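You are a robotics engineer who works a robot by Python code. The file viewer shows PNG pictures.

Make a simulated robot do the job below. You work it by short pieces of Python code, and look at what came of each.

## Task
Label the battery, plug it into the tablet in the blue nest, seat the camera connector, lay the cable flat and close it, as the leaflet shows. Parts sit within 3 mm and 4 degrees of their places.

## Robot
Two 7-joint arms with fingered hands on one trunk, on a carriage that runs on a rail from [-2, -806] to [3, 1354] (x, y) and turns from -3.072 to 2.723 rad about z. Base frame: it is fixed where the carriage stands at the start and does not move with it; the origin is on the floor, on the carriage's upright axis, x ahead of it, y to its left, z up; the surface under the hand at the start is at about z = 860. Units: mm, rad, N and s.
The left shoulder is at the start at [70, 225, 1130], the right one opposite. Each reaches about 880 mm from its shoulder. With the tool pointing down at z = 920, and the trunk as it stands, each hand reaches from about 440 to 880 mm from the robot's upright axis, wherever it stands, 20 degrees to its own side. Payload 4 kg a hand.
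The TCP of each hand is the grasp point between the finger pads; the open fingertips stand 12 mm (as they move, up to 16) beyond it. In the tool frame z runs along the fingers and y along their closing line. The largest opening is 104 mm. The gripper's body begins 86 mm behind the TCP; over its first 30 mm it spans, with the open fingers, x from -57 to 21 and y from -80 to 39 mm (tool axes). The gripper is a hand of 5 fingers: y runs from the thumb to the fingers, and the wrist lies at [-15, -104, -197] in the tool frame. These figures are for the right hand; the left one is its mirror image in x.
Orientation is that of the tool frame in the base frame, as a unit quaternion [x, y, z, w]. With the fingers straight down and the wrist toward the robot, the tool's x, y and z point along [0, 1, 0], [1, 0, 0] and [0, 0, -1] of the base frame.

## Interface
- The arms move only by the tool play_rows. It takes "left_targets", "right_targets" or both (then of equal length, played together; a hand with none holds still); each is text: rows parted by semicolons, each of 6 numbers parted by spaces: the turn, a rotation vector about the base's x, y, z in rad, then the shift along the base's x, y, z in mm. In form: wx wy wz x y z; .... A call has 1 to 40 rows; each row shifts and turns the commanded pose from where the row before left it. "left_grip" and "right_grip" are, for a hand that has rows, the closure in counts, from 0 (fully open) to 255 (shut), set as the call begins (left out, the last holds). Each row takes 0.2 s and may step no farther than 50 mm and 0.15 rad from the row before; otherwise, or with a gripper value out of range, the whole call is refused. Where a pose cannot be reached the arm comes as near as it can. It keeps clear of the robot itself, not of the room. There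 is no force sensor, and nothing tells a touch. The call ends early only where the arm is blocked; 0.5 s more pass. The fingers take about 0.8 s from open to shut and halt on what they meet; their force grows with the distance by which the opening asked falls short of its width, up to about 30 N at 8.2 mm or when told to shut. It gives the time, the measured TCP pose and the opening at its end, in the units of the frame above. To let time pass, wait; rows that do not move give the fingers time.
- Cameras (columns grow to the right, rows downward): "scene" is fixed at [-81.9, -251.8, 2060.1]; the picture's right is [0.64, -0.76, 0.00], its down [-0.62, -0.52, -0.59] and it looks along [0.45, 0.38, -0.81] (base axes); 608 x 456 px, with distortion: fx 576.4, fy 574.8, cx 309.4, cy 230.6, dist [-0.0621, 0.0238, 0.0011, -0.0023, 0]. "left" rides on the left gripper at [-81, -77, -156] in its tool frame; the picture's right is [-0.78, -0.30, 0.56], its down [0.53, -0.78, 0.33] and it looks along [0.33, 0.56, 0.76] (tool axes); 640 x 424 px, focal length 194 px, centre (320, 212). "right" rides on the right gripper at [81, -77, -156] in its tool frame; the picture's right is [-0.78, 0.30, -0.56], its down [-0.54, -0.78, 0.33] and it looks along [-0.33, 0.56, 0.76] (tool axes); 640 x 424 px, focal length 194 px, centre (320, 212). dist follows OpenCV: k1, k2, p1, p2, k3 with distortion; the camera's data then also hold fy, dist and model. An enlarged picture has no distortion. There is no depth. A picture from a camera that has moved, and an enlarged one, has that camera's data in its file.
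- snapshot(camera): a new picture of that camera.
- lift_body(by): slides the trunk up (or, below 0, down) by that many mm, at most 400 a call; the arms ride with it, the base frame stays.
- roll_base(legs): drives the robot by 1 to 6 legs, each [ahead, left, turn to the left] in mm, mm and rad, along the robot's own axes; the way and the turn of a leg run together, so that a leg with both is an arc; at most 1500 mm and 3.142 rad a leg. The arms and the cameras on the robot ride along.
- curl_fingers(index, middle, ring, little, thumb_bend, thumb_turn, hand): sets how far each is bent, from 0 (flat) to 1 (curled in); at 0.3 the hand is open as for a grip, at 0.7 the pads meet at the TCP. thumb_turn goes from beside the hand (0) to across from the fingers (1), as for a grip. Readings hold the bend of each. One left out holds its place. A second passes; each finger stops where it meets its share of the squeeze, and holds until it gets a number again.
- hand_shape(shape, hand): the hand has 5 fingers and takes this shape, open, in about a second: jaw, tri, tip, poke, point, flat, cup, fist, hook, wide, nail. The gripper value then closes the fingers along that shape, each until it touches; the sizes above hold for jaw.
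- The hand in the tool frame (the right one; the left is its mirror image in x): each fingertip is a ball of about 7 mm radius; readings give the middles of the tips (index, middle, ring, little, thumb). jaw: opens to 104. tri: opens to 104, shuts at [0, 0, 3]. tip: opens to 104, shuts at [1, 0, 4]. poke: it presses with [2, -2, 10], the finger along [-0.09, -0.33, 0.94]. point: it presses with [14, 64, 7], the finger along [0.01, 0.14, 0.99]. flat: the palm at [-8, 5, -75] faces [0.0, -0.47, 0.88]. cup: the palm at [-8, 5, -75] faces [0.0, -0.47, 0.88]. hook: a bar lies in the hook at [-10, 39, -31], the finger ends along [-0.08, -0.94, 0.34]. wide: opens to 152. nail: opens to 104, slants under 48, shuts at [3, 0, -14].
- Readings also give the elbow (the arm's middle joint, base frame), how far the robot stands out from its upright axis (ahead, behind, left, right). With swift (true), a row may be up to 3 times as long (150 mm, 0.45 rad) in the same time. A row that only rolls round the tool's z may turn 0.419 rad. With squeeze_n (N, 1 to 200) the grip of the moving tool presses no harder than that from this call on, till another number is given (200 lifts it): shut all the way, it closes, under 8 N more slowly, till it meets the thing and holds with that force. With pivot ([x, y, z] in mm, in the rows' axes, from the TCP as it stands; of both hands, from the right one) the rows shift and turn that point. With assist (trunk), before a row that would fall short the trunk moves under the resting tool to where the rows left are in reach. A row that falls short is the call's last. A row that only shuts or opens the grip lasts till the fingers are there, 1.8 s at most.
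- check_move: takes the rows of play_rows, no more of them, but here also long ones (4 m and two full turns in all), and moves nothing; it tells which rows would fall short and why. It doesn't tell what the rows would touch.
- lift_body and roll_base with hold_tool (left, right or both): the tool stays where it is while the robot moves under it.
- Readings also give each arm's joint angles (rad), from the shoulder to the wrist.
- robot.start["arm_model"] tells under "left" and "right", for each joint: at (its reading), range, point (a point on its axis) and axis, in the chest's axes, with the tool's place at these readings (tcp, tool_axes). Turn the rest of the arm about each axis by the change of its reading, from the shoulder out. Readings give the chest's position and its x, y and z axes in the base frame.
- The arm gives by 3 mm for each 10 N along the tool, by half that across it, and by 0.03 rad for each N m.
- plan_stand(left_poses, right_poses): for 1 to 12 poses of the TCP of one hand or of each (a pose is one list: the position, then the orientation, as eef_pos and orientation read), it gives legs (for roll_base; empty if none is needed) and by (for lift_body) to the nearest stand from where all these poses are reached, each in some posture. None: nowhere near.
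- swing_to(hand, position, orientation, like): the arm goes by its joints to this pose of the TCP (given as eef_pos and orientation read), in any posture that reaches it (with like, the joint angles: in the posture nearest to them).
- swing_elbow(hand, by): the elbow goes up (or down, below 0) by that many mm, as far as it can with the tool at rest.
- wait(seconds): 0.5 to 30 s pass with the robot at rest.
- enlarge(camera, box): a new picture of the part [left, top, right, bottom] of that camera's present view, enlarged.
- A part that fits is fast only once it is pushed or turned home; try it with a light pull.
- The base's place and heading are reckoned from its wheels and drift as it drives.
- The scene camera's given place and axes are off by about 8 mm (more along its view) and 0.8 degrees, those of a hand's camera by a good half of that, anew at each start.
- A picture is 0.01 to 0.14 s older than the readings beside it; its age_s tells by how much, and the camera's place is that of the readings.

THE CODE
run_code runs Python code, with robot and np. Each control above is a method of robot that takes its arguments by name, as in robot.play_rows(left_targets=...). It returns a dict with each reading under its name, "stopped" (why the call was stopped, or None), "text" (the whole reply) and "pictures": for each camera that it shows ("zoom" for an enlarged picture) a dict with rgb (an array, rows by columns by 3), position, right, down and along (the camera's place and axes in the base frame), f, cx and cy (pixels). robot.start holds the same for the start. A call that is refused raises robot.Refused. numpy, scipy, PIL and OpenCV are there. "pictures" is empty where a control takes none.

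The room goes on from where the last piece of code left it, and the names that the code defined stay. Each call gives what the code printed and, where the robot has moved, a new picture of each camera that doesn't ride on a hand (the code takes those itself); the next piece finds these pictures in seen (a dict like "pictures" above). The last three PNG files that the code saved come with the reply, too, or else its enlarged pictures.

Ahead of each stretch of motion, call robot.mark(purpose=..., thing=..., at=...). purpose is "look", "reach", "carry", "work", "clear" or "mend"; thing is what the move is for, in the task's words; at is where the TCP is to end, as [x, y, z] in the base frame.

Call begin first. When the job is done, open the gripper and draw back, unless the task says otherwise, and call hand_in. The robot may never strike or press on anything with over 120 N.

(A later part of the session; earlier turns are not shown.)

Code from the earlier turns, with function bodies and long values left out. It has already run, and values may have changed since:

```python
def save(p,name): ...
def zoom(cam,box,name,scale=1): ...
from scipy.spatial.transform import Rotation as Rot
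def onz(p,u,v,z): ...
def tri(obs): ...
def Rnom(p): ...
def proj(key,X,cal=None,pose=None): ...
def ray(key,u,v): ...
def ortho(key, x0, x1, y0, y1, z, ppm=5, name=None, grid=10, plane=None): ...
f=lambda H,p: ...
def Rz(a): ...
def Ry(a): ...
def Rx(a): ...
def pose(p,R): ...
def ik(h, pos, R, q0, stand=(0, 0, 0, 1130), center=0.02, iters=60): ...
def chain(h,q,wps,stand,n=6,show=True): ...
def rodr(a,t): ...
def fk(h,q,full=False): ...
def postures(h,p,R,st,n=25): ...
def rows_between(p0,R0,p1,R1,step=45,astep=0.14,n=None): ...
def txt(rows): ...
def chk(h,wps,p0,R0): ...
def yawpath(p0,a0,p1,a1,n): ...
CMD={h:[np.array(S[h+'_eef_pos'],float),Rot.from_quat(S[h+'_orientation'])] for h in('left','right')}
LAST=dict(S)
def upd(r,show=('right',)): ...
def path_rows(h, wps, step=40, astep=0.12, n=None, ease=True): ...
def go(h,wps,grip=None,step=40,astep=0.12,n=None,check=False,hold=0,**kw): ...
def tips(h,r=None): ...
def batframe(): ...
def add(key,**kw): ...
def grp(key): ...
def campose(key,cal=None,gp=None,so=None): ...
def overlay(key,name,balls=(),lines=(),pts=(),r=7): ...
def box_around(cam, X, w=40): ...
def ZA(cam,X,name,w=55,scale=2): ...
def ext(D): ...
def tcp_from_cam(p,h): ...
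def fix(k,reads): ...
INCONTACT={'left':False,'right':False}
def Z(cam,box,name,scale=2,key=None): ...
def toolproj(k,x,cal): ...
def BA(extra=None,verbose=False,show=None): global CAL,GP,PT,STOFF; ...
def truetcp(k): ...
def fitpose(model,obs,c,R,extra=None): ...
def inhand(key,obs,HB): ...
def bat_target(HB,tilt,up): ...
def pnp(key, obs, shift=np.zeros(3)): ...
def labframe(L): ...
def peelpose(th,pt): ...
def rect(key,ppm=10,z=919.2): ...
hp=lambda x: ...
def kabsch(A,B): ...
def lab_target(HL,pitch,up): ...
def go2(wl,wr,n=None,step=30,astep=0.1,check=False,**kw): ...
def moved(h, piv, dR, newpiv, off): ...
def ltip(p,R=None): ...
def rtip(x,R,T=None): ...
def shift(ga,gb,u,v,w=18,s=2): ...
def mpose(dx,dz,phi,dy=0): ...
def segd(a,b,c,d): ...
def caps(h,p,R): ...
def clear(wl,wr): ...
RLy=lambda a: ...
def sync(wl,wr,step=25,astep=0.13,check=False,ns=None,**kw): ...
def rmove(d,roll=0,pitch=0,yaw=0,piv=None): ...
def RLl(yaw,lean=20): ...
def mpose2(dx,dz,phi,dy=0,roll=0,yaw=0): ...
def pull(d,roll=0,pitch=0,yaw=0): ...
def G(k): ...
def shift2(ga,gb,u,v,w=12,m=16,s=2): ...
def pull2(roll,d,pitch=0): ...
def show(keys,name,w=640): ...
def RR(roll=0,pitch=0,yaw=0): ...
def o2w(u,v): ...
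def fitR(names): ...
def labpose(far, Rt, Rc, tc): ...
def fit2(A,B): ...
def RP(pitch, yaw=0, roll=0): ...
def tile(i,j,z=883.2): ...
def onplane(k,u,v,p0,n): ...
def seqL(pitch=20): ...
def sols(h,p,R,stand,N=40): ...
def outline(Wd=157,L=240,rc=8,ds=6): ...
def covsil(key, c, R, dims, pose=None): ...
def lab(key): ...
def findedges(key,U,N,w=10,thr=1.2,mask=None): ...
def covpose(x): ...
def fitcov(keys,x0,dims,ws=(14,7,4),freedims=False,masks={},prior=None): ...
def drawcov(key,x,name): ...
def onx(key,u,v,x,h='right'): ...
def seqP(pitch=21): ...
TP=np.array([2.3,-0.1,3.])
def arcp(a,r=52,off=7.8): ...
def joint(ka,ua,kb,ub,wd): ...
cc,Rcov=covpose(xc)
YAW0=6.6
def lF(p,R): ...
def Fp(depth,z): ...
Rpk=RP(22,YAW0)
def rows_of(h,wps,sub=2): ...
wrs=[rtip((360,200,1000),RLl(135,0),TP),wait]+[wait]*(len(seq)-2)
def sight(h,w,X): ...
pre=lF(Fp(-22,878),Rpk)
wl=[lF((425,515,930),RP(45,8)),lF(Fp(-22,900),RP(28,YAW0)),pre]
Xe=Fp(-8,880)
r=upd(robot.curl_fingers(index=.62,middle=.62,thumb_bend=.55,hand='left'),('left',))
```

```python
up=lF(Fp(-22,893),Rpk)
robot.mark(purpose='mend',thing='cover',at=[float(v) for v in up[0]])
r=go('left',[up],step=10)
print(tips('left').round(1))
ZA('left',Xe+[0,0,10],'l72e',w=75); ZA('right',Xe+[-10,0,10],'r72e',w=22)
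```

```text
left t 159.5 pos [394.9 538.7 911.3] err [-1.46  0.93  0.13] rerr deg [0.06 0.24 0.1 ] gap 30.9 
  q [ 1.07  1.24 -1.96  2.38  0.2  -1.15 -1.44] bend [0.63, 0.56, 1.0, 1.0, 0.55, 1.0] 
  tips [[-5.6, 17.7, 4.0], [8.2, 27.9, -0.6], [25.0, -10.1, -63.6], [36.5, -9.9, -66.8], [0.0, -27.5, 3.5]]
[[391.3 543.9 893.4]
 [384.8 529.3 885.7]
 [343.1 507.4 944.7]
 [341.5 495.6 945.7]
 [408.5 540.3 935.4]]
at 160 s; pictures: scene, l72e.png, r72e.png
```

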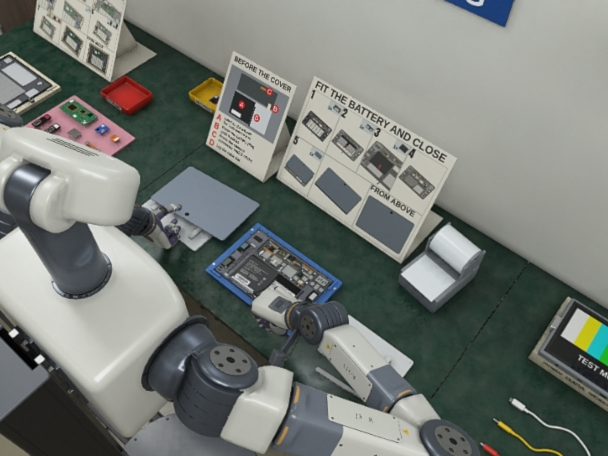

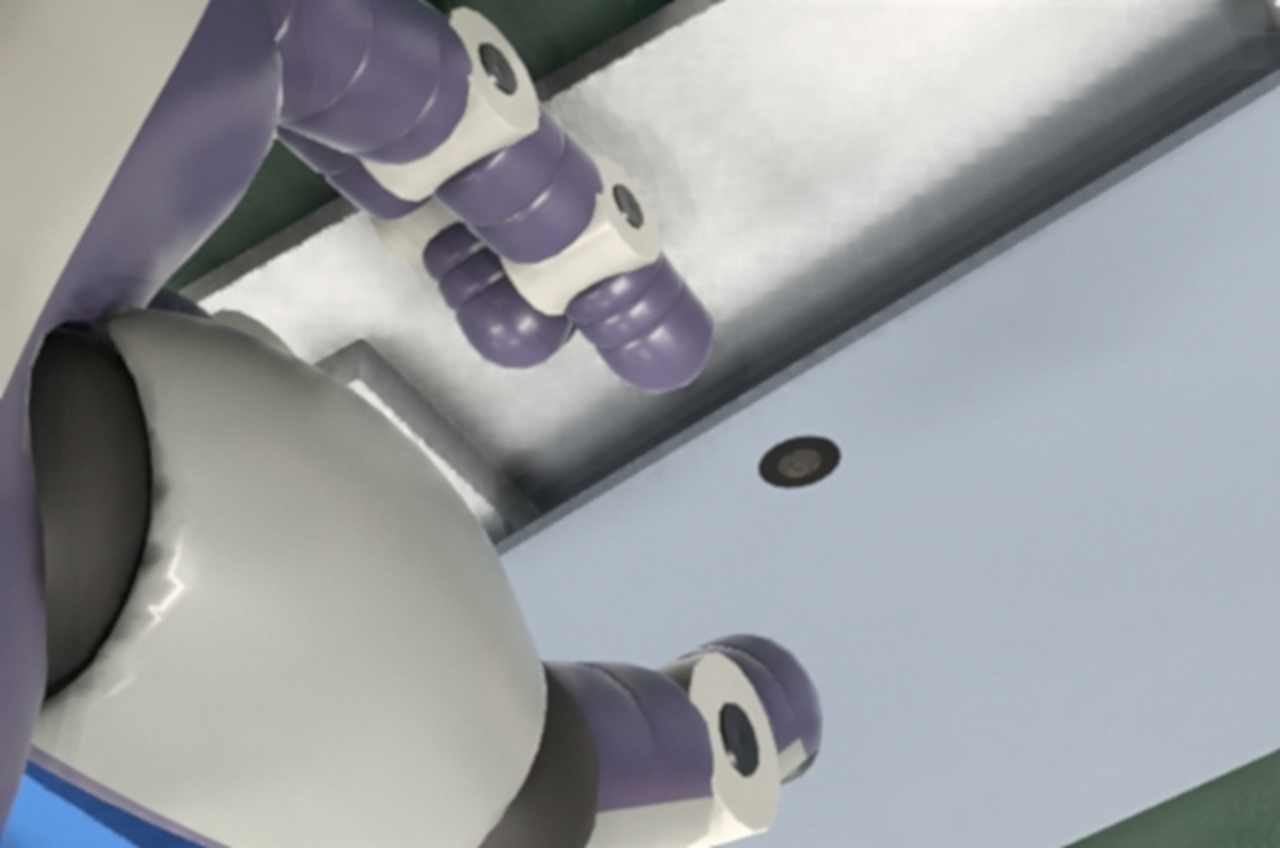

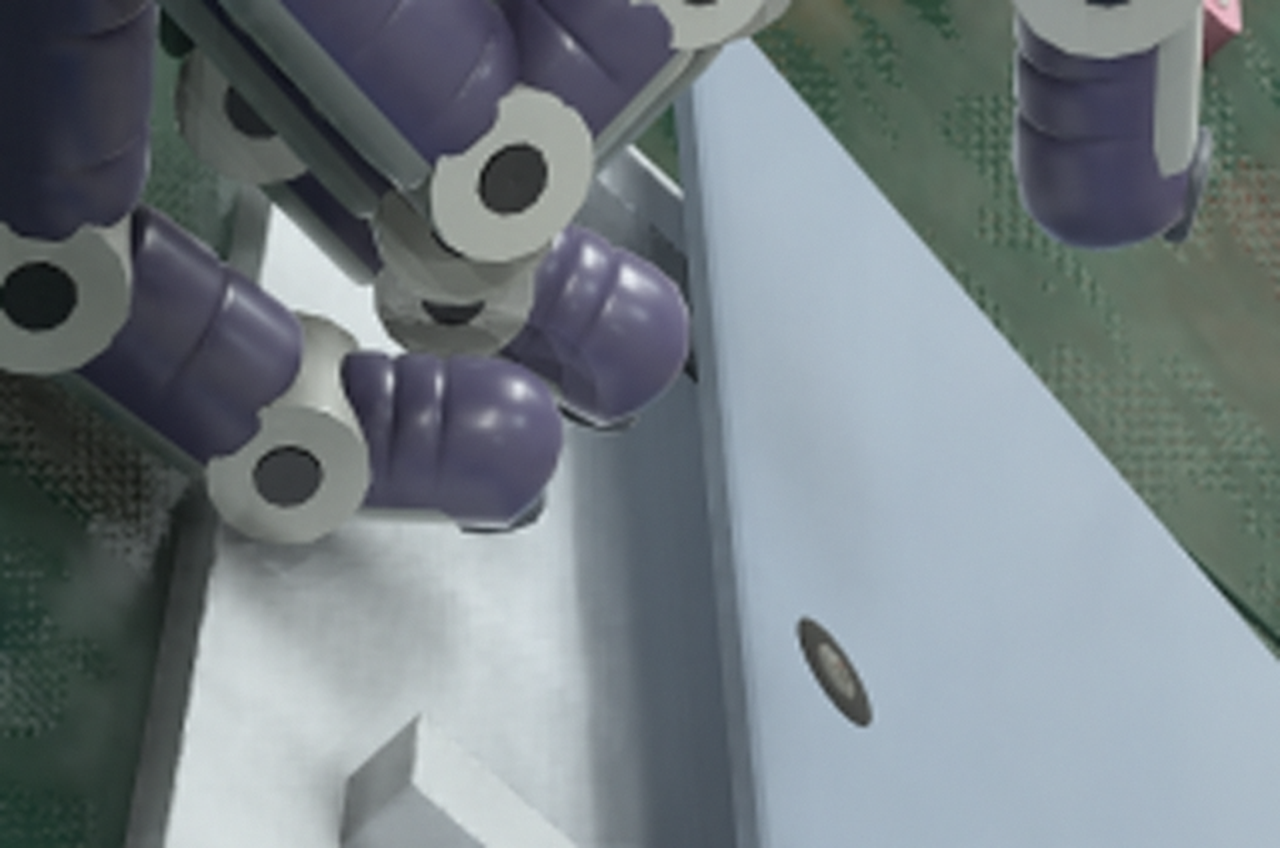

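```python
up=lF(Fp(-22,922),Rpk)
robot.mark(purpose='mend',thing='cover',at=[float(v) for v in up[0]])
r=go('left',[up],step=25)
r=upd(robot.hand_shape(shape='tri',hand='left'),('left',))
print(tips('left').round(1))
ZA('left',Xe+[0,0,20],'l73e',w=110); ZA('right',Xe+[-25,0,20],'r73e',w=35)
```

```text
left t 160.5 pos [394.9 537.6 940.7] err [-1.46 -0.17  0.53] rerr deg [ 0.03  0.35 -0.01] gap 30.9 
  q [ 1.16  1.28 -1.97  2.44  0.27 -1.19 -1.48] bend [0.63, 0.59, 1.0, 1.0, 0.56, 1.0] 
  tips [[-5.6, 17.7, 4.0], [10.3, 26.0, -1.8], [25.0, -10.1, -63.6], [36.5, -9.9, -66.8], [0.0, -27.5, 3.5]]
left t 161.4 pos [395.3 537.5 940.5] err [-1.06 -0.27  0.33] rerr deg [0.1  0.29 0.03] gap 95.3 
  q [ 1.16  1.28 -1.97  2.44  0.27 -1.19 -1.48] bend [0.32, 0.32, 0.96, 0.98, 0.34, 0.98] 
  tips [[-7.4, 58.2, 3.0], [10.1, 57.5, 3.4], [24.5, -8.0, -57.1], [36.4, -8.9, -63.6], [-0.2, -59.1, 1.9]]
[[375.3 542.8 885.5]
 [377.9 525.4 886. ]
 [348.7 507.3 969.5]
 [344.4 494.9 972.8]
 [419.3 540.4 994.5]]
at 162 s; pictures: scene, l73e.png, r73e.png
```

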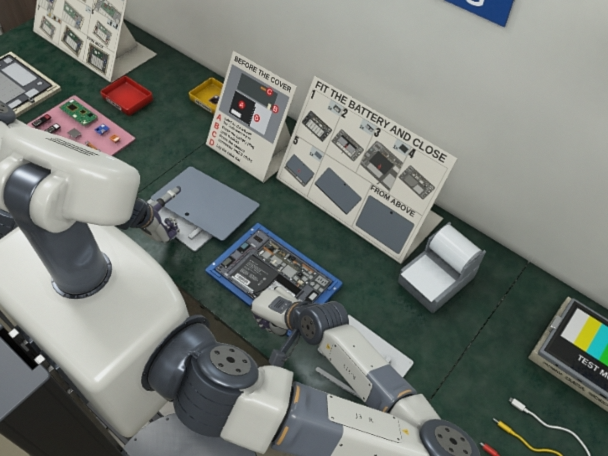

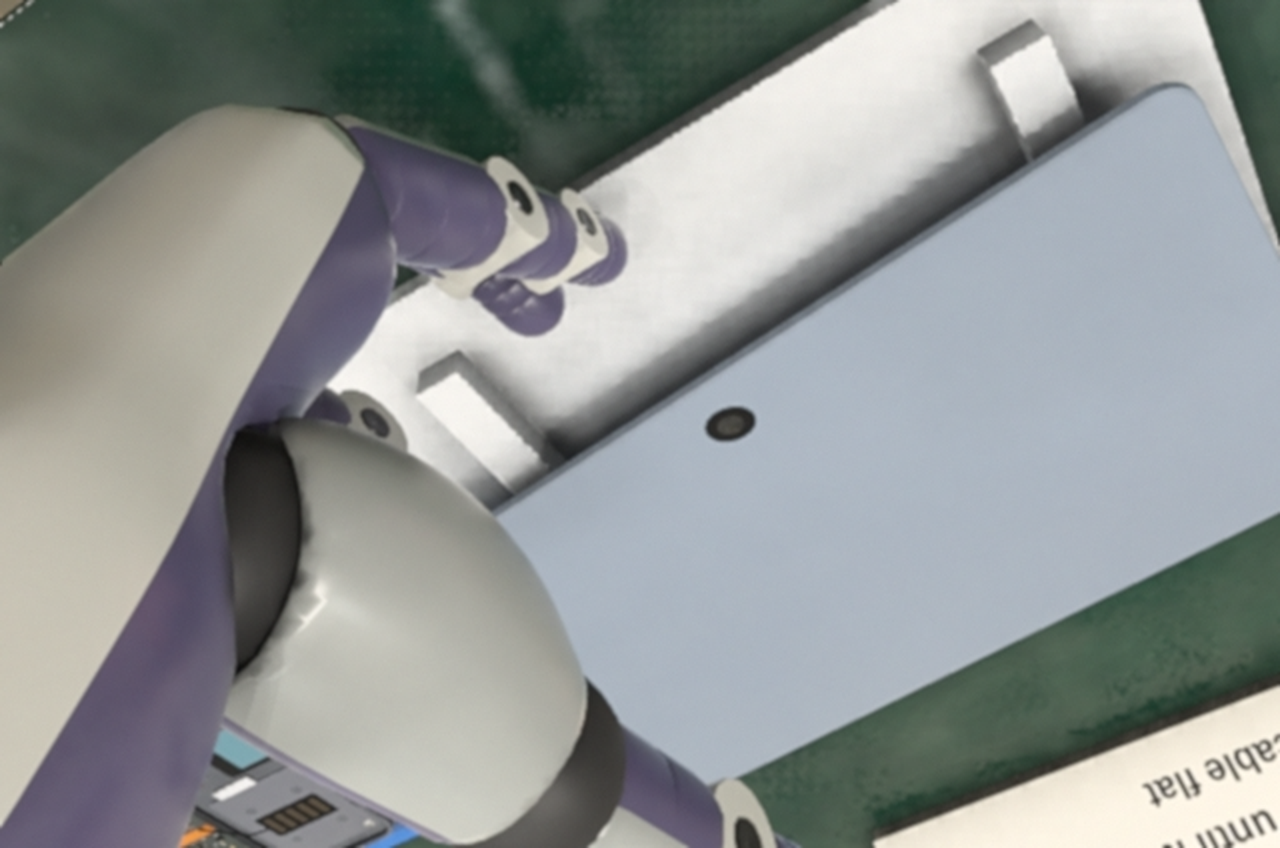

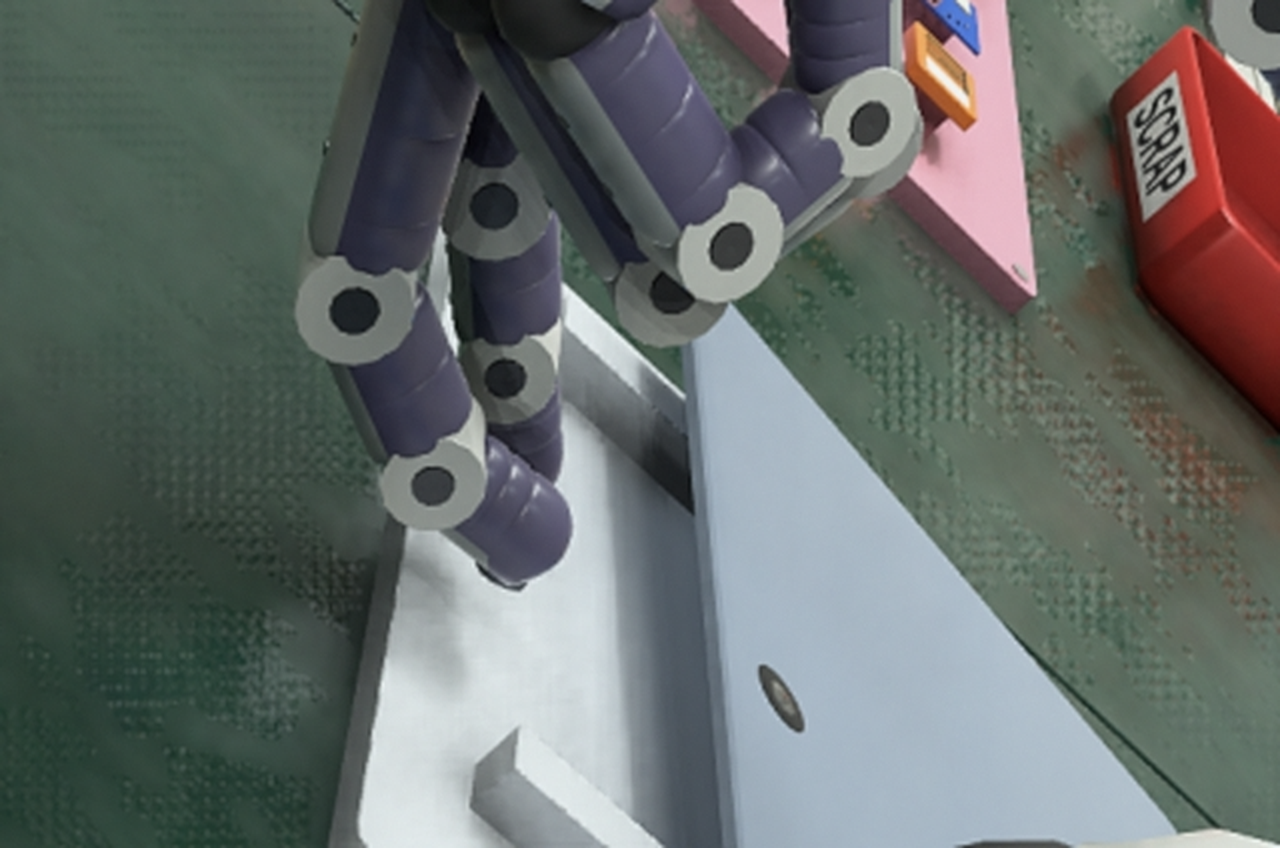

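```python
def toolray(key,u,v,x,h='left'):
    R=Rot.from_quat(LAST[h+'_orientation']);t=np.array(LAST[h+'_eef_pos']);o,d=ray(key,u,v);o=R.inv().apply(o-t);d=R.inv().apply(d);return (o+d*(x-o[0])/d[0]).round(1)
for nm,u,v,x in [('mPIP',354,310,19.5),('mDIP',432,486,18.5),('mtip',522,530,10.1),('iPIP',493,206,1),('iDIP',504,377,1)]: print(nm,toolray('r73e',u,v,x))
mid=lF(Fp(-22,893),Rpk)
robot.mark(purpose='reach',thing='cover',at=[float(v) for v in mid[0]])
r=go('left',[mid],grip=200,n=5)
print(tips('left').round(1))
ZA('left',Xe+[0,0,10],'l74e',w=75); ZA('right',Xe+[-20,0,10],'r74e',w=24)
```

```text
mPIP [ 19.5  64.8 -41.7]
mDIP [ 18.5  66.5 -12.9]
mtip [10.1 60.1  3.8]
iPIP [  1.   46.5 -37.6]
iDIP [  1.   54.9 -14.1]
left t 163.2 pos [396.  539.6 911.3] err [-0.36  1.83  0.13] rerr deg [-0.07  0.23  0.01] gap 25.3 
  q [ 1.1   1.24 -1.98  2.37  0.19 -1.15 -1.44] bend [0.61, 0.61, 0.95, 0.96, 0.61, 1.0] 
  tips [[-8.5, 19.2, 4.2], [8.7, 20.4, 3.1], [25.5, -7.0, -54.3], [35.7, -8.2, -61.7], [0.3, -19.9, 3.7]]
[[391.7 547.6 891.9]
 [392.2 530.4 891.3]
 [351.6 508.8 938.4]
 [346.5 497.9 942.3]
 [406.9 540.6 928.3]]
at 163 s; pictures: scene, l74e.png, r74e.png
```

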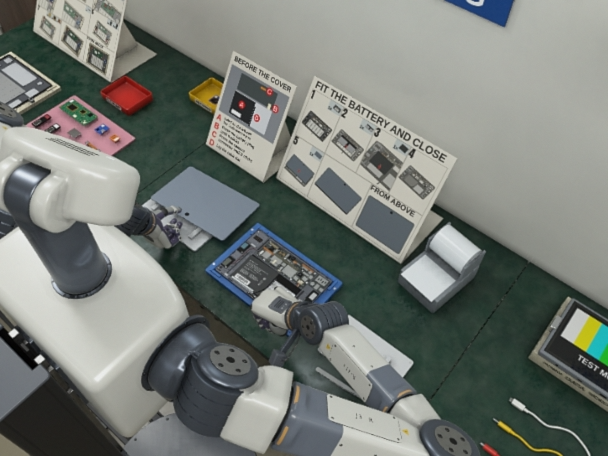

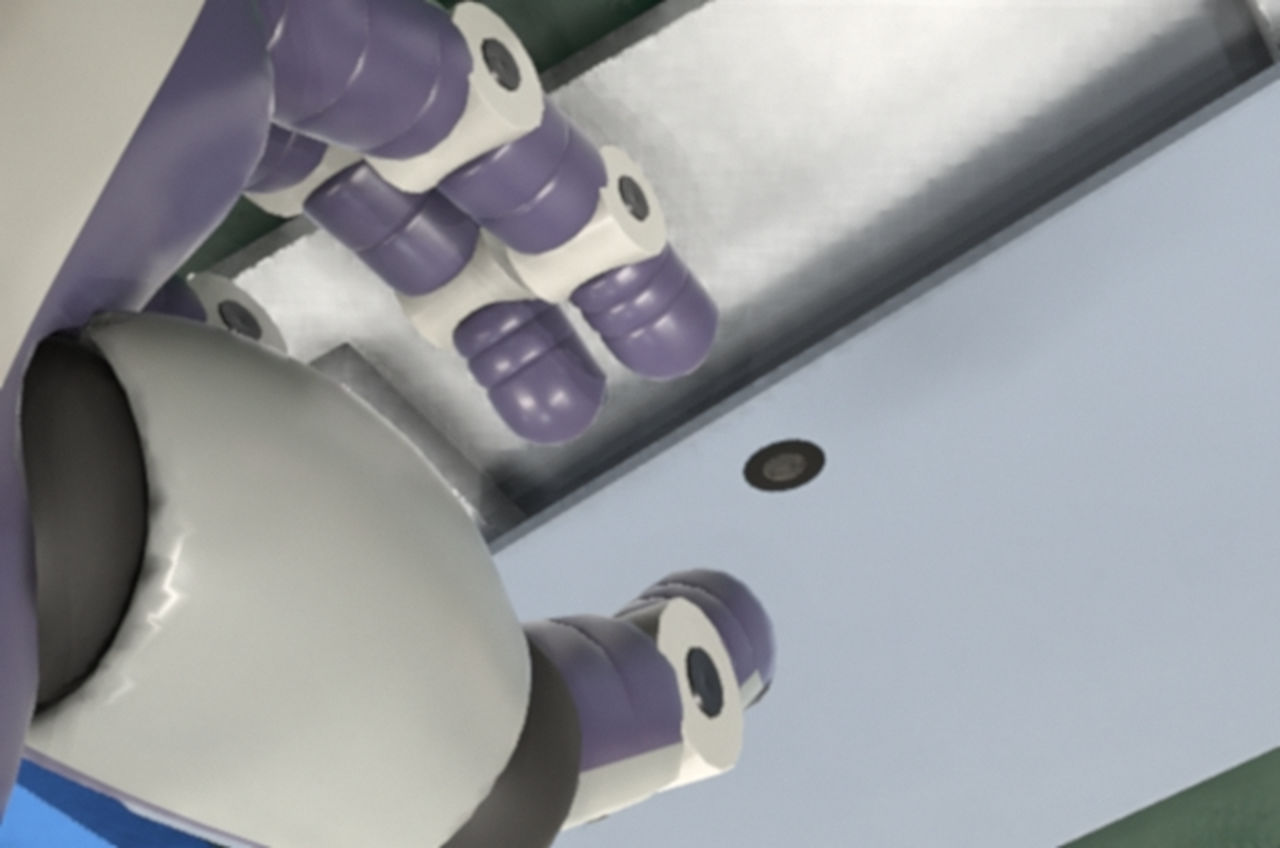

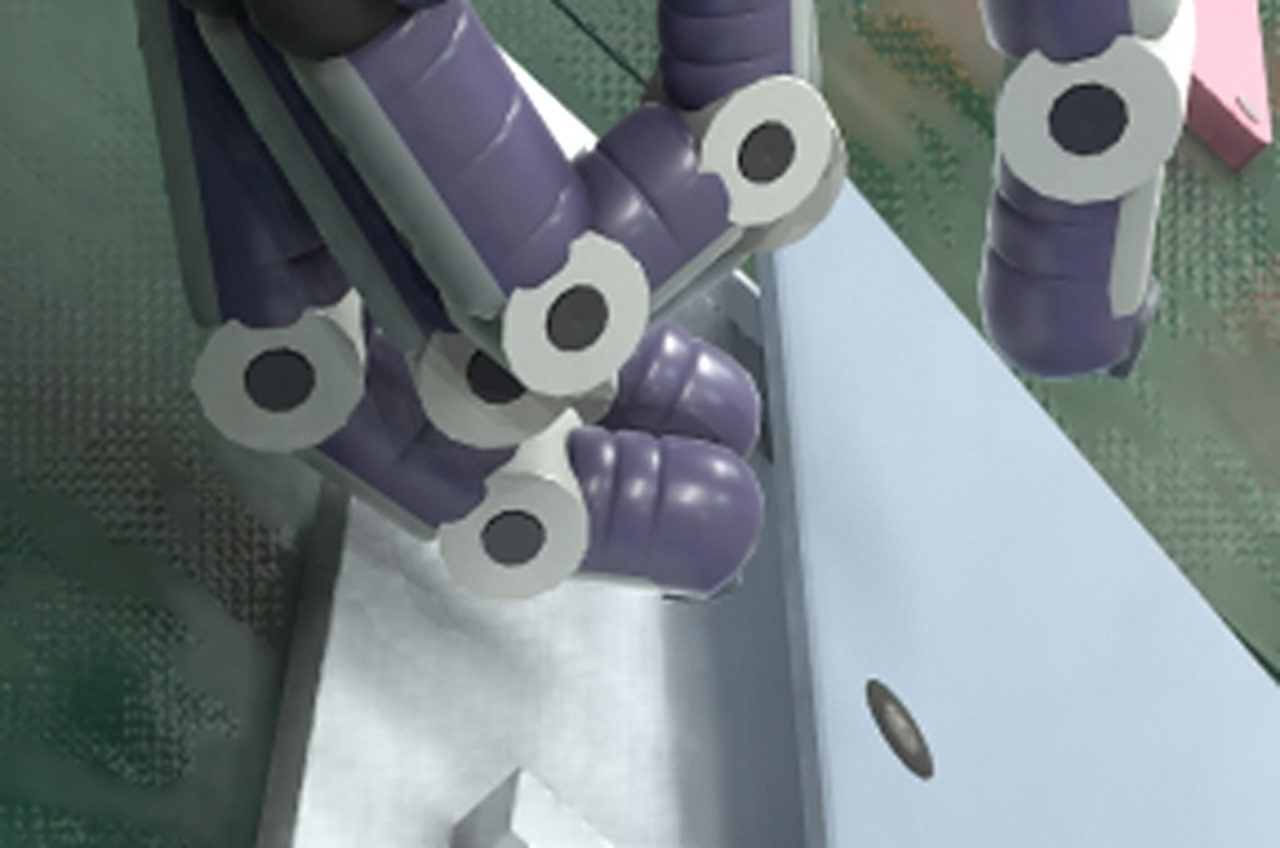

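```python
for nm,u,v,x in [('mPIP',280,379,19.5),('mDIP',513,537,18.0),('mtip',690,515,9),('itip',690,400,-8),('thIP',1088,119,10),('thtip',1060,305,0.3)]: print(nm,toolray('r74e',u,v,x))
for nm,u,v,xs in [('iPIP',500,64,(-18,-19.5)),('iDIP',633,198,(-16,-17.5)),('itip',662,322,(-7,-8.5)),('mtip',548,388,(8.7,10)),('thIP',704,682,(-9,-10.5))]: print(nm,[toolray('l74e',u,v,x) for x in xs])
print('hole',tri([('l74e',784,465),('r74e',900,729)]), cc+Rcov.apply([-65.81,6.25,2.7]))
print('mtip',tri([('l74e',548,388),('r74e',690,515)]))
print('itip',tri([('l74e',662,322),('r74e',690,400)]))
print('bar corner',tri([('l74e',347,344),('r74e',521,768)]))
```

```text
mPIP [ 19.5  47.4 -33. ]
mDIP [18.  35.1 -6.8]
mtip [ 9.  20.9  4. ]
itip [-8.  19.3  2.2]
thIP [ 10.  -26.1 -18.1]
thtip [  0.3 -16.9   4.1]
iPIP [array([-18. ,  35.5, -30.7]), array([-19.5,  32.8, -33.7])]
iDIP [array([-16. ,  28.7,  -5.2]), array([-17.5,  26.2,  -8.6])]
itip [array([-7. , 21.1,  9.9]), array([-8.5, 19. ,  6.6])]
mtip [array([ 8.7, 19. ,  4.8]), array([10. , 20.5,  7.1])]
thIP [array([ -9. , -31.1, -15.9]), array([-10.5, -32.2, -18.8])]
hole (array([431.37, 545.21, 883.44]), array([0.91, 0.91])) [431.23 544.86 883.17]
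mtip (array([393.76, 530.47, 890.92]), array([0.96, 0.96]))
itip (array([391.34, 548.76, 892.64]), array([1.11, 1.11]))
bar corner (array([389.03, 501.86, 871.3 ]), array([1.53, 1.53]))
at 163 s; pictures: none, as the robot has not moved
```

```python
for nm,u,v,x in [('littlePIP',578,318,46),('ringPIP',495,375,35),('littleDIP',766,152,45)]: print(nm,toolray('r74e',u,v,x))
FT=np.array([0.3,19.9,3.8])
offL=np.array([-0.8,1.0,0.3])
ins=[lF(Fp(-14,878.5),RP(44,YAW0)),lF(Fp(0,878),RP(44,YAW0)),lF(Fp(10,880),RP(39,YAW0)),lF(Fp(19,884),RP(33,YAW0))]
qL=np.array(LAST['left_joint angles']);qR=np.array(LAST['right_joint angles'])
for b in (-10,-30,-50):
    hp=cc+Rcov.apply([69,b,2.7]);hp[2]=871
    for yaw in (60,75,90):
        for lean in (5,15):
            w=rtip(hp,RLl(yaw,lean),TP)
            q,ww=chain('right',qR,[tuple(CMD['right']),rtip((450,330,950),RLl(yaw,lean),TP),w],(0,241,0.005,1293),n=4,show=False)
            print(b,yaw,lean,hp.round(),np.round(ww,2),q.round(2),min(clear(a,w)[0] for a in ins),sight('right',w,Fp(0,882))[:2])
q,w=chain('left',qL,[tuple(CMD['left'])]+ins,(0,241,0.005,1293),n=3);print(w)
```

```text
littlePIP [ 46.   15.4 -40.5]
ringPIP [ 35.   26.3 -32.8]
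littleDIP [ 45.   -4.3 -47. ]
-10 60 5 [566. 544. 871.] [89.57  0.  ] [ 0.99 -0.4  -1.19  0.45 -2.23  0.65  2.93] (6, 'wr', 'cam') (54, array([ 71., 265.]))
-10 60 15 [566. 544. 871.] [0.   0.02] [ 0.82 -0.38 -1.01  0.67 -2.43  0.56  2.89] (11, 'wr', 'cam') (54, array([ 68., 251.]))
-10 75 5 [566. 544. 871.] [209.34   0.  ] [ 1.08 -0.4  -1.17  0.14 -1.73  0.69  2.25] (34, 'wr', 'cam') (54, array([101., 192.]))
-10 75 15 [566. 544. 871.] [49.51  0.  ] [ 0.98 -0.4  -1.13  0.37 -1.67  0.59  2.18] (48, 'wr', 'cam') (54, array([103., 181.]))
-10 90 5 [566. 544. 871.] [99.86  0.03] [ 1.06 -0.37 -1.31  0.37 -1.55  0.83  2.1 ] (66, 'wr', 'cam') (54, array([144., 146.]))
-10 90 15 [566. 544. 871.] [179.92   0.  ] [ 1.07 -0.4  -1.12  0.03 -1.3   0.83  1.64] (81, 'th2', 'cam') (54, array([147., 143.]))
-30 60 5 [568. 524. 871.] [7.35 0.  ] [ 0.94 -0.4  -1.12  0.58 -2.32  0.7   2.95] (16, 'wr', 'cam') (54, array([ 76., 224.]))
-30 60 15 [568. 524. 871.] [0.   0.07] [ 0.78 -0.33 -0.96  0.78 -2.47  0.61  2.87] (25, 'wr', 'cam') (54, array([ 75., 210.]))
-30 75 5 [568. 524. 871.] [92.3  0. ] [ 1.06 -0.4  -1.19  0.31 -1.78  0.71  2.34] (46, 'wr', 'cam') (54, array([117., 163.]))
-30 75 15 [568. 524. 871.] [0.   0.05] [ 0.94 -0.35 -1.12  0.53 -1.77  0.62  2.28] (62, 'wr', 'cam') (54, array([119., 156.]))
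-30 90 5 [568. 524. 871.] [200.17   0.  ] [ 1.12 -0.4  -1.19  0.03 -1.47  0.87  1.84] (78, 'wr', 'cam') (54, array([163., 129.]))
-30 90 15 [568. 524. 871.] [147.87   0.  ] [ 1.08 -0.4  -1.1   0.03 -1.3   0.85  1.62] (86, 'th', 'idx2') (54, array([165., 130.]))
-50 60 5 [570. 504. 871.] [0.   0.01] [ 0.9  -0.34 -1.07  0.7  -2.38  0.76  2.95] (28, 'wr', 'cam') (54, array([ 80., 188.]))
-50 60 15 [570. 504. 871.] [0.   0.08] [ 0.74 -0.28 -0.92  0.86 -2.48  0.66  2.85] (41, 'wr', 'cam') (54, array([ 81., 176.]))
-50 75 5 [570. 504. 871.] [0.   0.01] [ 1.02 -0.39 -1.17  0.46 -1.87  0.75  2.42] (61, 'wr', 'cam') (54, array([130., 139.]))
-50 75 15 [570. 504. 871.] [0.   0.13] [ 0.91 -0.27 -1.11  0.65 -1.83  0.65  2.33] (77, 'wr', 'cam') (54, array([133., 136.]))
-50 90 5 [570. 504. 871.] [154.76   0.  ] [ 1.14 -0.4  -1.16  0.03 -1.44  0.89  1.76] (89, 'th', 'idx2') (54, array([179., 114.]))
-50 90 15 [570. 504. 871.] [115.38   0.  ] [ 1.1  -0.4  -1.12  0.03 -1.25  0.87  1.59] (90, 'th', 'idx2') (54, array([180., 119.]))
   [415.19 535.97 895.15] q [ 1.05  1.18 -1.65  2.19  0.91 -1.2  -1.87] err 0.0 marg 0.32 elbow [ 196.  773. 1218.] wr [ 348.  513. 1107.]
   [429.09 537.57 894.65] q [ 0.99  1.16 -1.55  2.15  0.93 -1.22 -1.92] err 0.0 marg 0.37 elbow [ 197.  770. 1208.] wr [ 362.  515. 1107.]
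   [437.52 538.55 897.56] q [ 0.92  1.17 -1.5   2.17  0.81 -1.2  -1.88] err 0.0 marg 0.35 elbow [ 190.  772. 1202.] wr [ 352.  514. 1103.]
   [444.55 539.36 902.46] q [ 0.85  1.18 -1.47  2.2   0.66 -1.18 -1.83] err 0.0 marg 0.32 elbow [ 181.  773. 1196.] wr [ 338.  512. 1097.]
(np.float64(5.370199547506753e-13), np.float64(0.17891047777114677))
at 163 s; pictures: none, as the robot has not moved
```

```python
offL=np.array([-0.5,0.8,0.3])
Rh=RLl(72,20);hp=cc+Rcov.apply([69,-35,2.7]);print(hp)
hov=rtip([hp[0],hp[1],878],Rh,TP)
wr=[rtip((400,250,960),RLl(84,15),TP),rtip((520,440,940),Rh,TP),rtip([hp[0]-3,hp[1]-5,895],Rh,TP),hov]
wl=[lF(Fp(-15,882),RP(44,YAW0))]
print([clear(wl[0],w)[0] for w in wr])
r=go2(wl,wr,step=45,astep=0.12,check=True)
if 'every row is in reach' in r['text']:
    robot.mark(purpose='reach',thing='cover',at=[float(v) for v in hov[0]])
    r=go2(wl,wr,step=45,astep=0.12)
    print(tips('left').round(1),tips('right')[0],r['chest position'])
    ZA('left',Xe,'l75e',w=75); ZA('right',Fp(-5,882),'r75e',w=60); ZA('right',np.array([500,540,875.]),'r75w',w=250)
```

```text
[568.65 519.27 864.78]
[(197, 'palmB', 'idx2'), (101, 'th2', 'idx'), (71, 'wr', 'cam'), (76, 'wr', 'cam')]
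12 every row is in reach
left fingertips at the last pose, as now bent (base frame): [[403.0, 544.0, 883.0], [404.0, 526.0, 882.0], [383.0, 508.0, 943.0], [379.0, 496.0, 948.0], [429.0, 538.0, 911.0]]
right fingertips at the last pose, as now bent (base frame): [[568.0, 521.0, 878.0], [573.0, 497.0, 924.0], [586.0, 486.0, 930.0], [597.0, 479.0, 935.0], [559.0, 504.0, 918.0]]
left t 166.1 pos [414.9 535.8 899.3] err [ 1.01 -0.25  0.65] rerr deg [0.2  0.07 0.18] gap 22.3 
  q [ 1.29  1.16 -1.91  2.2   0.93 -1.13 -1.81] bend [0.62, 0.61, 0.95, 0.96, 0.61, 1.0] 
  tips [[-9.9, 17.3, 3.9], [8.8, 18.0, 3.3], [25.3, -6.6, -56.3], [36.8, -8.1, -62.6], [0.5, -19.4, 3.0]]
right t 166.1 pos [567.9 516.8 883.6] err [-2.95 -2.17  4.45] rerr deg [0.06 0.08 0.26] gap 0.0 
  q [ 0.98 -0.22 -1.38  0.74 -1.61  0.44  2.44] bend [0.71, 0.93, 0.95, 0.96, 1.0, 1.0] 
  tips [[2.8, 2.0, 3.1], [-8.6, -3.5, -47.4], [-24.9, -6.3, -55.6], [-37.5, -9.9, -61.1], [5.8, -3.6, -41.4]]
[[404.6 544.6 884.2]
 [405.9 525.9 884. ]
 [382.3 506.3 943.1]
 [380.2 494.4 948.5]
 [430.5 537.1 911.2]] [566.13 520.46 881.38] [0.7, 239.6, 1293.3]
at 166 s; pictures: scene, l75e.png, r75e.png, r75w.png
```

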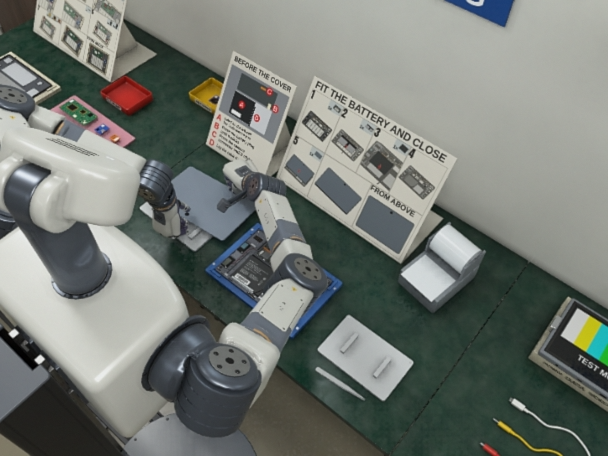

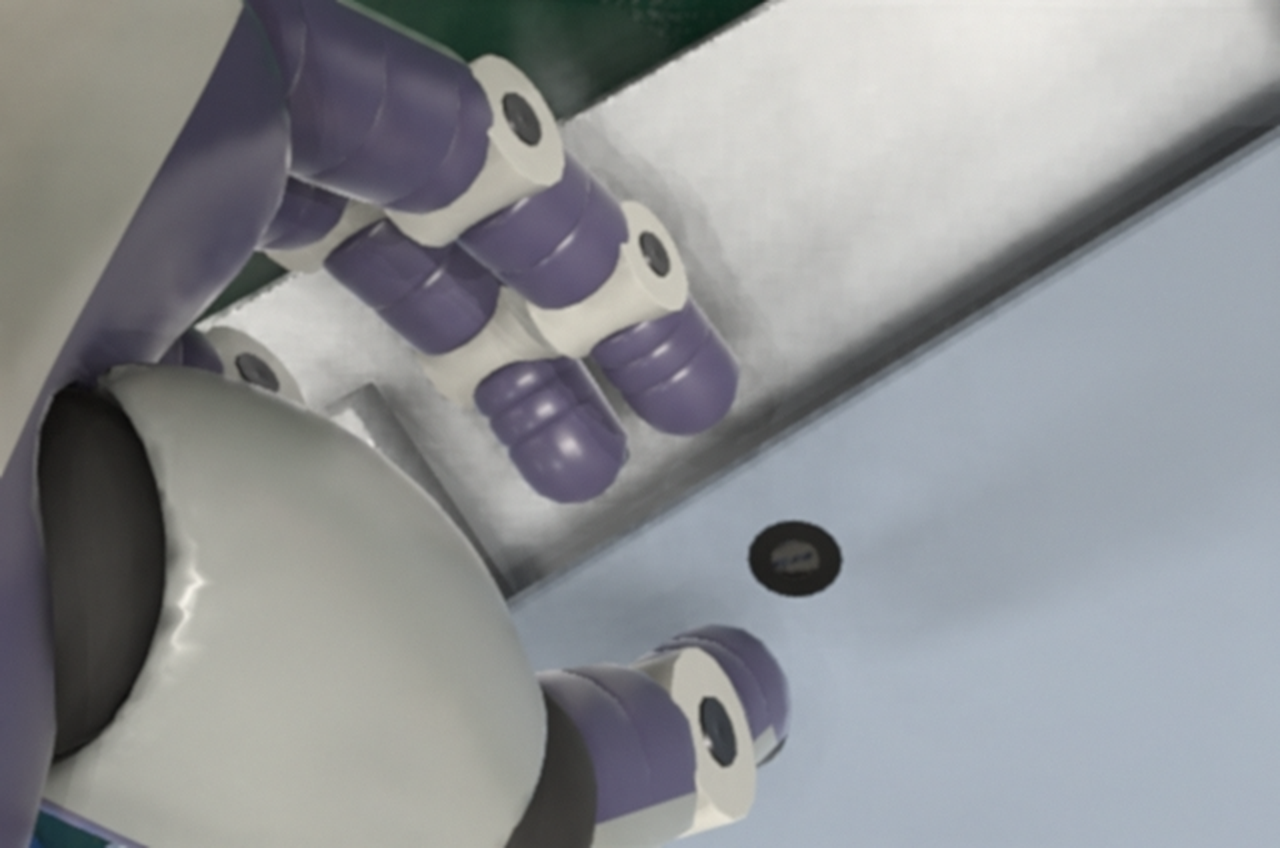

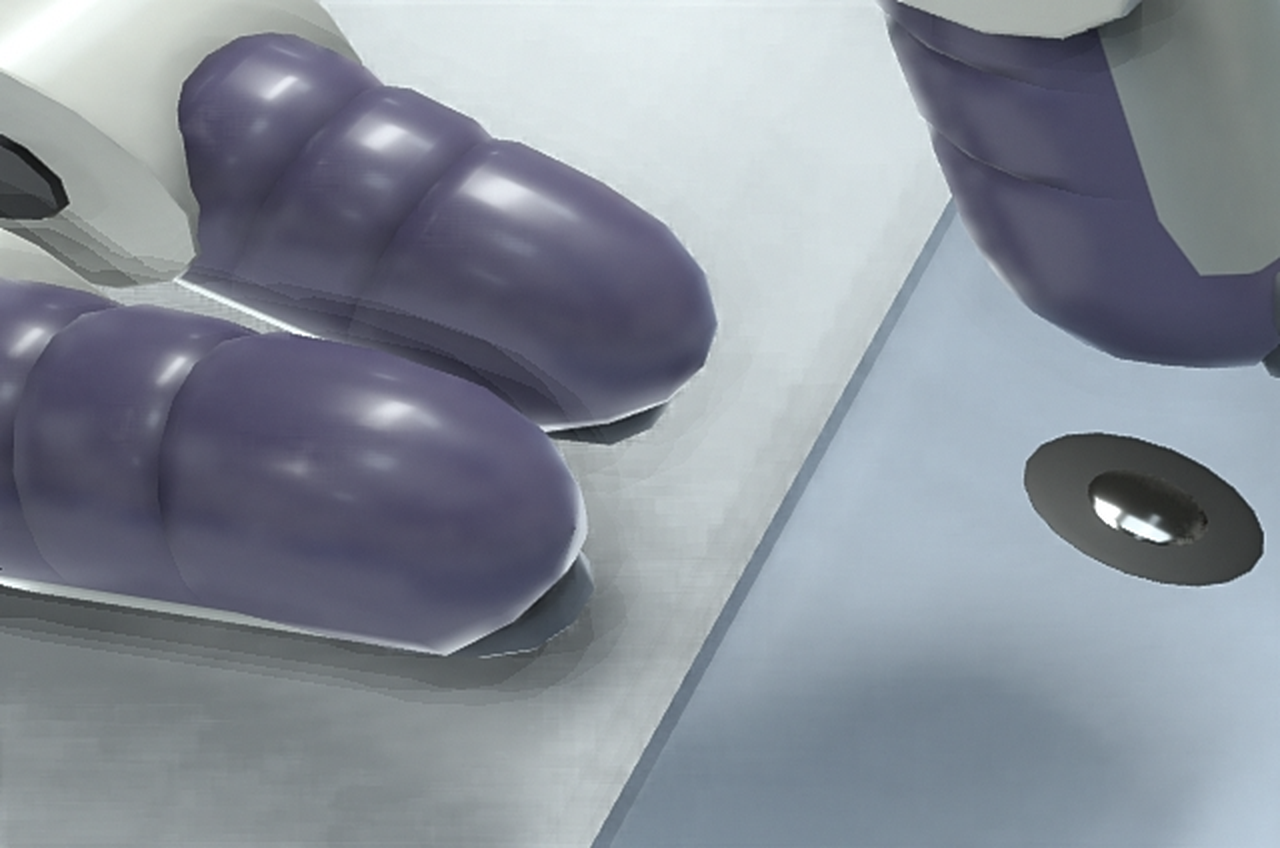

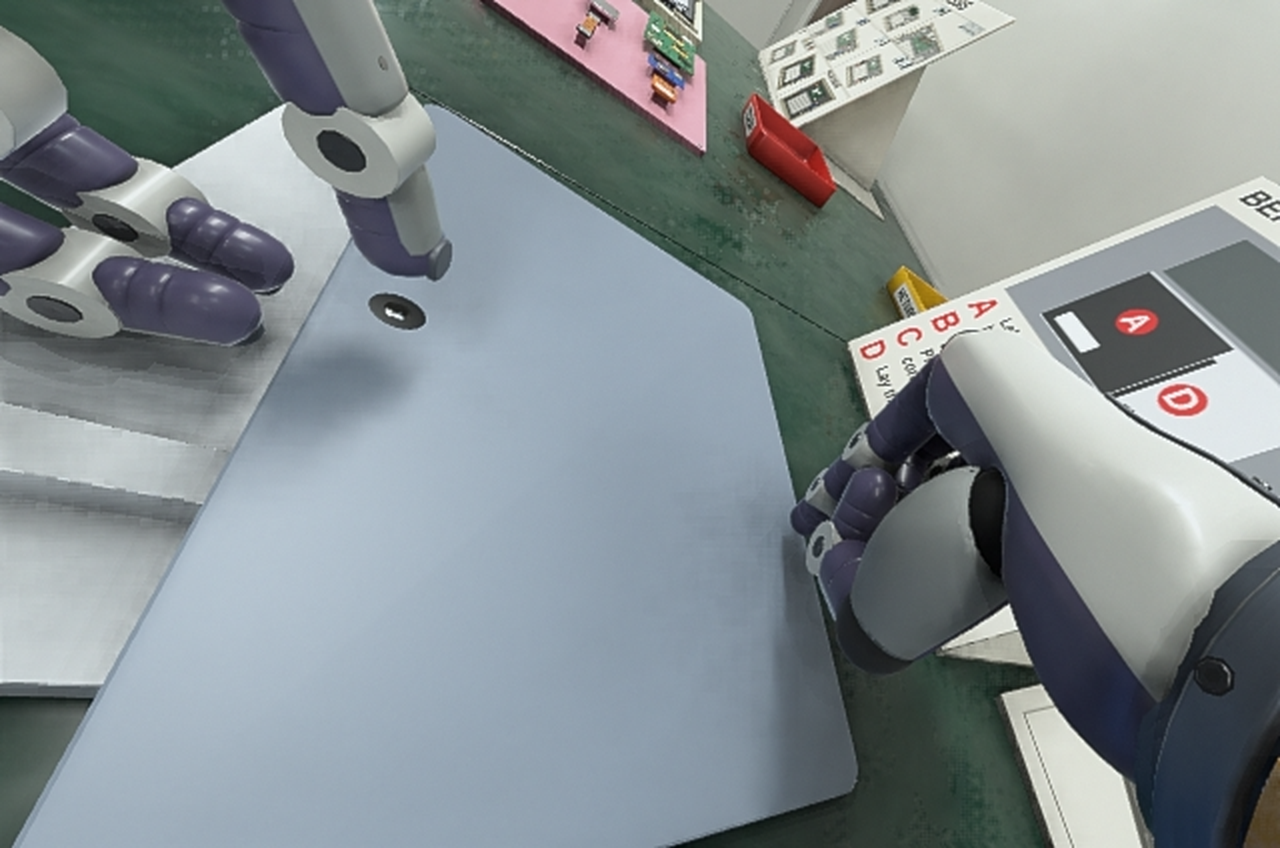

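```python
w=rtip([hp[0]+1,hp[1],867],Rh,TP)
robot.mark(purpose='work',thing='cover',at=[float(v) for v in w[0]])
r=go('right',[w],step=5)
print(tips('right')[0],tips('left').round(1))
INCONTACT['right']=True
ZA('left',Xe,'l76e',w=75); ZA('right',np.array([500,540,875.]),'r76w',w=250); Z('scene',[140,160,280,265],'s76v')
```

```text
right t 167.4 pos [571.8 518.7 874.7] err [-0.05 -0.27  6.55] rerr deg [ 0.16 -0.03  0.13] gap 0.0 
  q [ 0.99 -0.24 -1.43  0.67 -1.47  0.41  2.33] bend [0.71, 0.93, 0.95, 0.96, 1.0, 1.0] 
  tips [[1.3, -0.4, 3.3], [-8.6, -3.5, -47.4], [-24.9, -6.3, -55.6], [-37.5, -9.9, -61.1], [5.8, -3.6, -41.4]]
[570.8  519.82 871.46] [[403.9 545.4 884.9]
 [405.2 526.7 884.7]
 [381.6 506.9 943.7]
 [379.5 495.1 949.1]
 [429.8 537.9 911.9]]
at 167 s; pictures: scene, l76e.png, r76w.png, s76v.png
```

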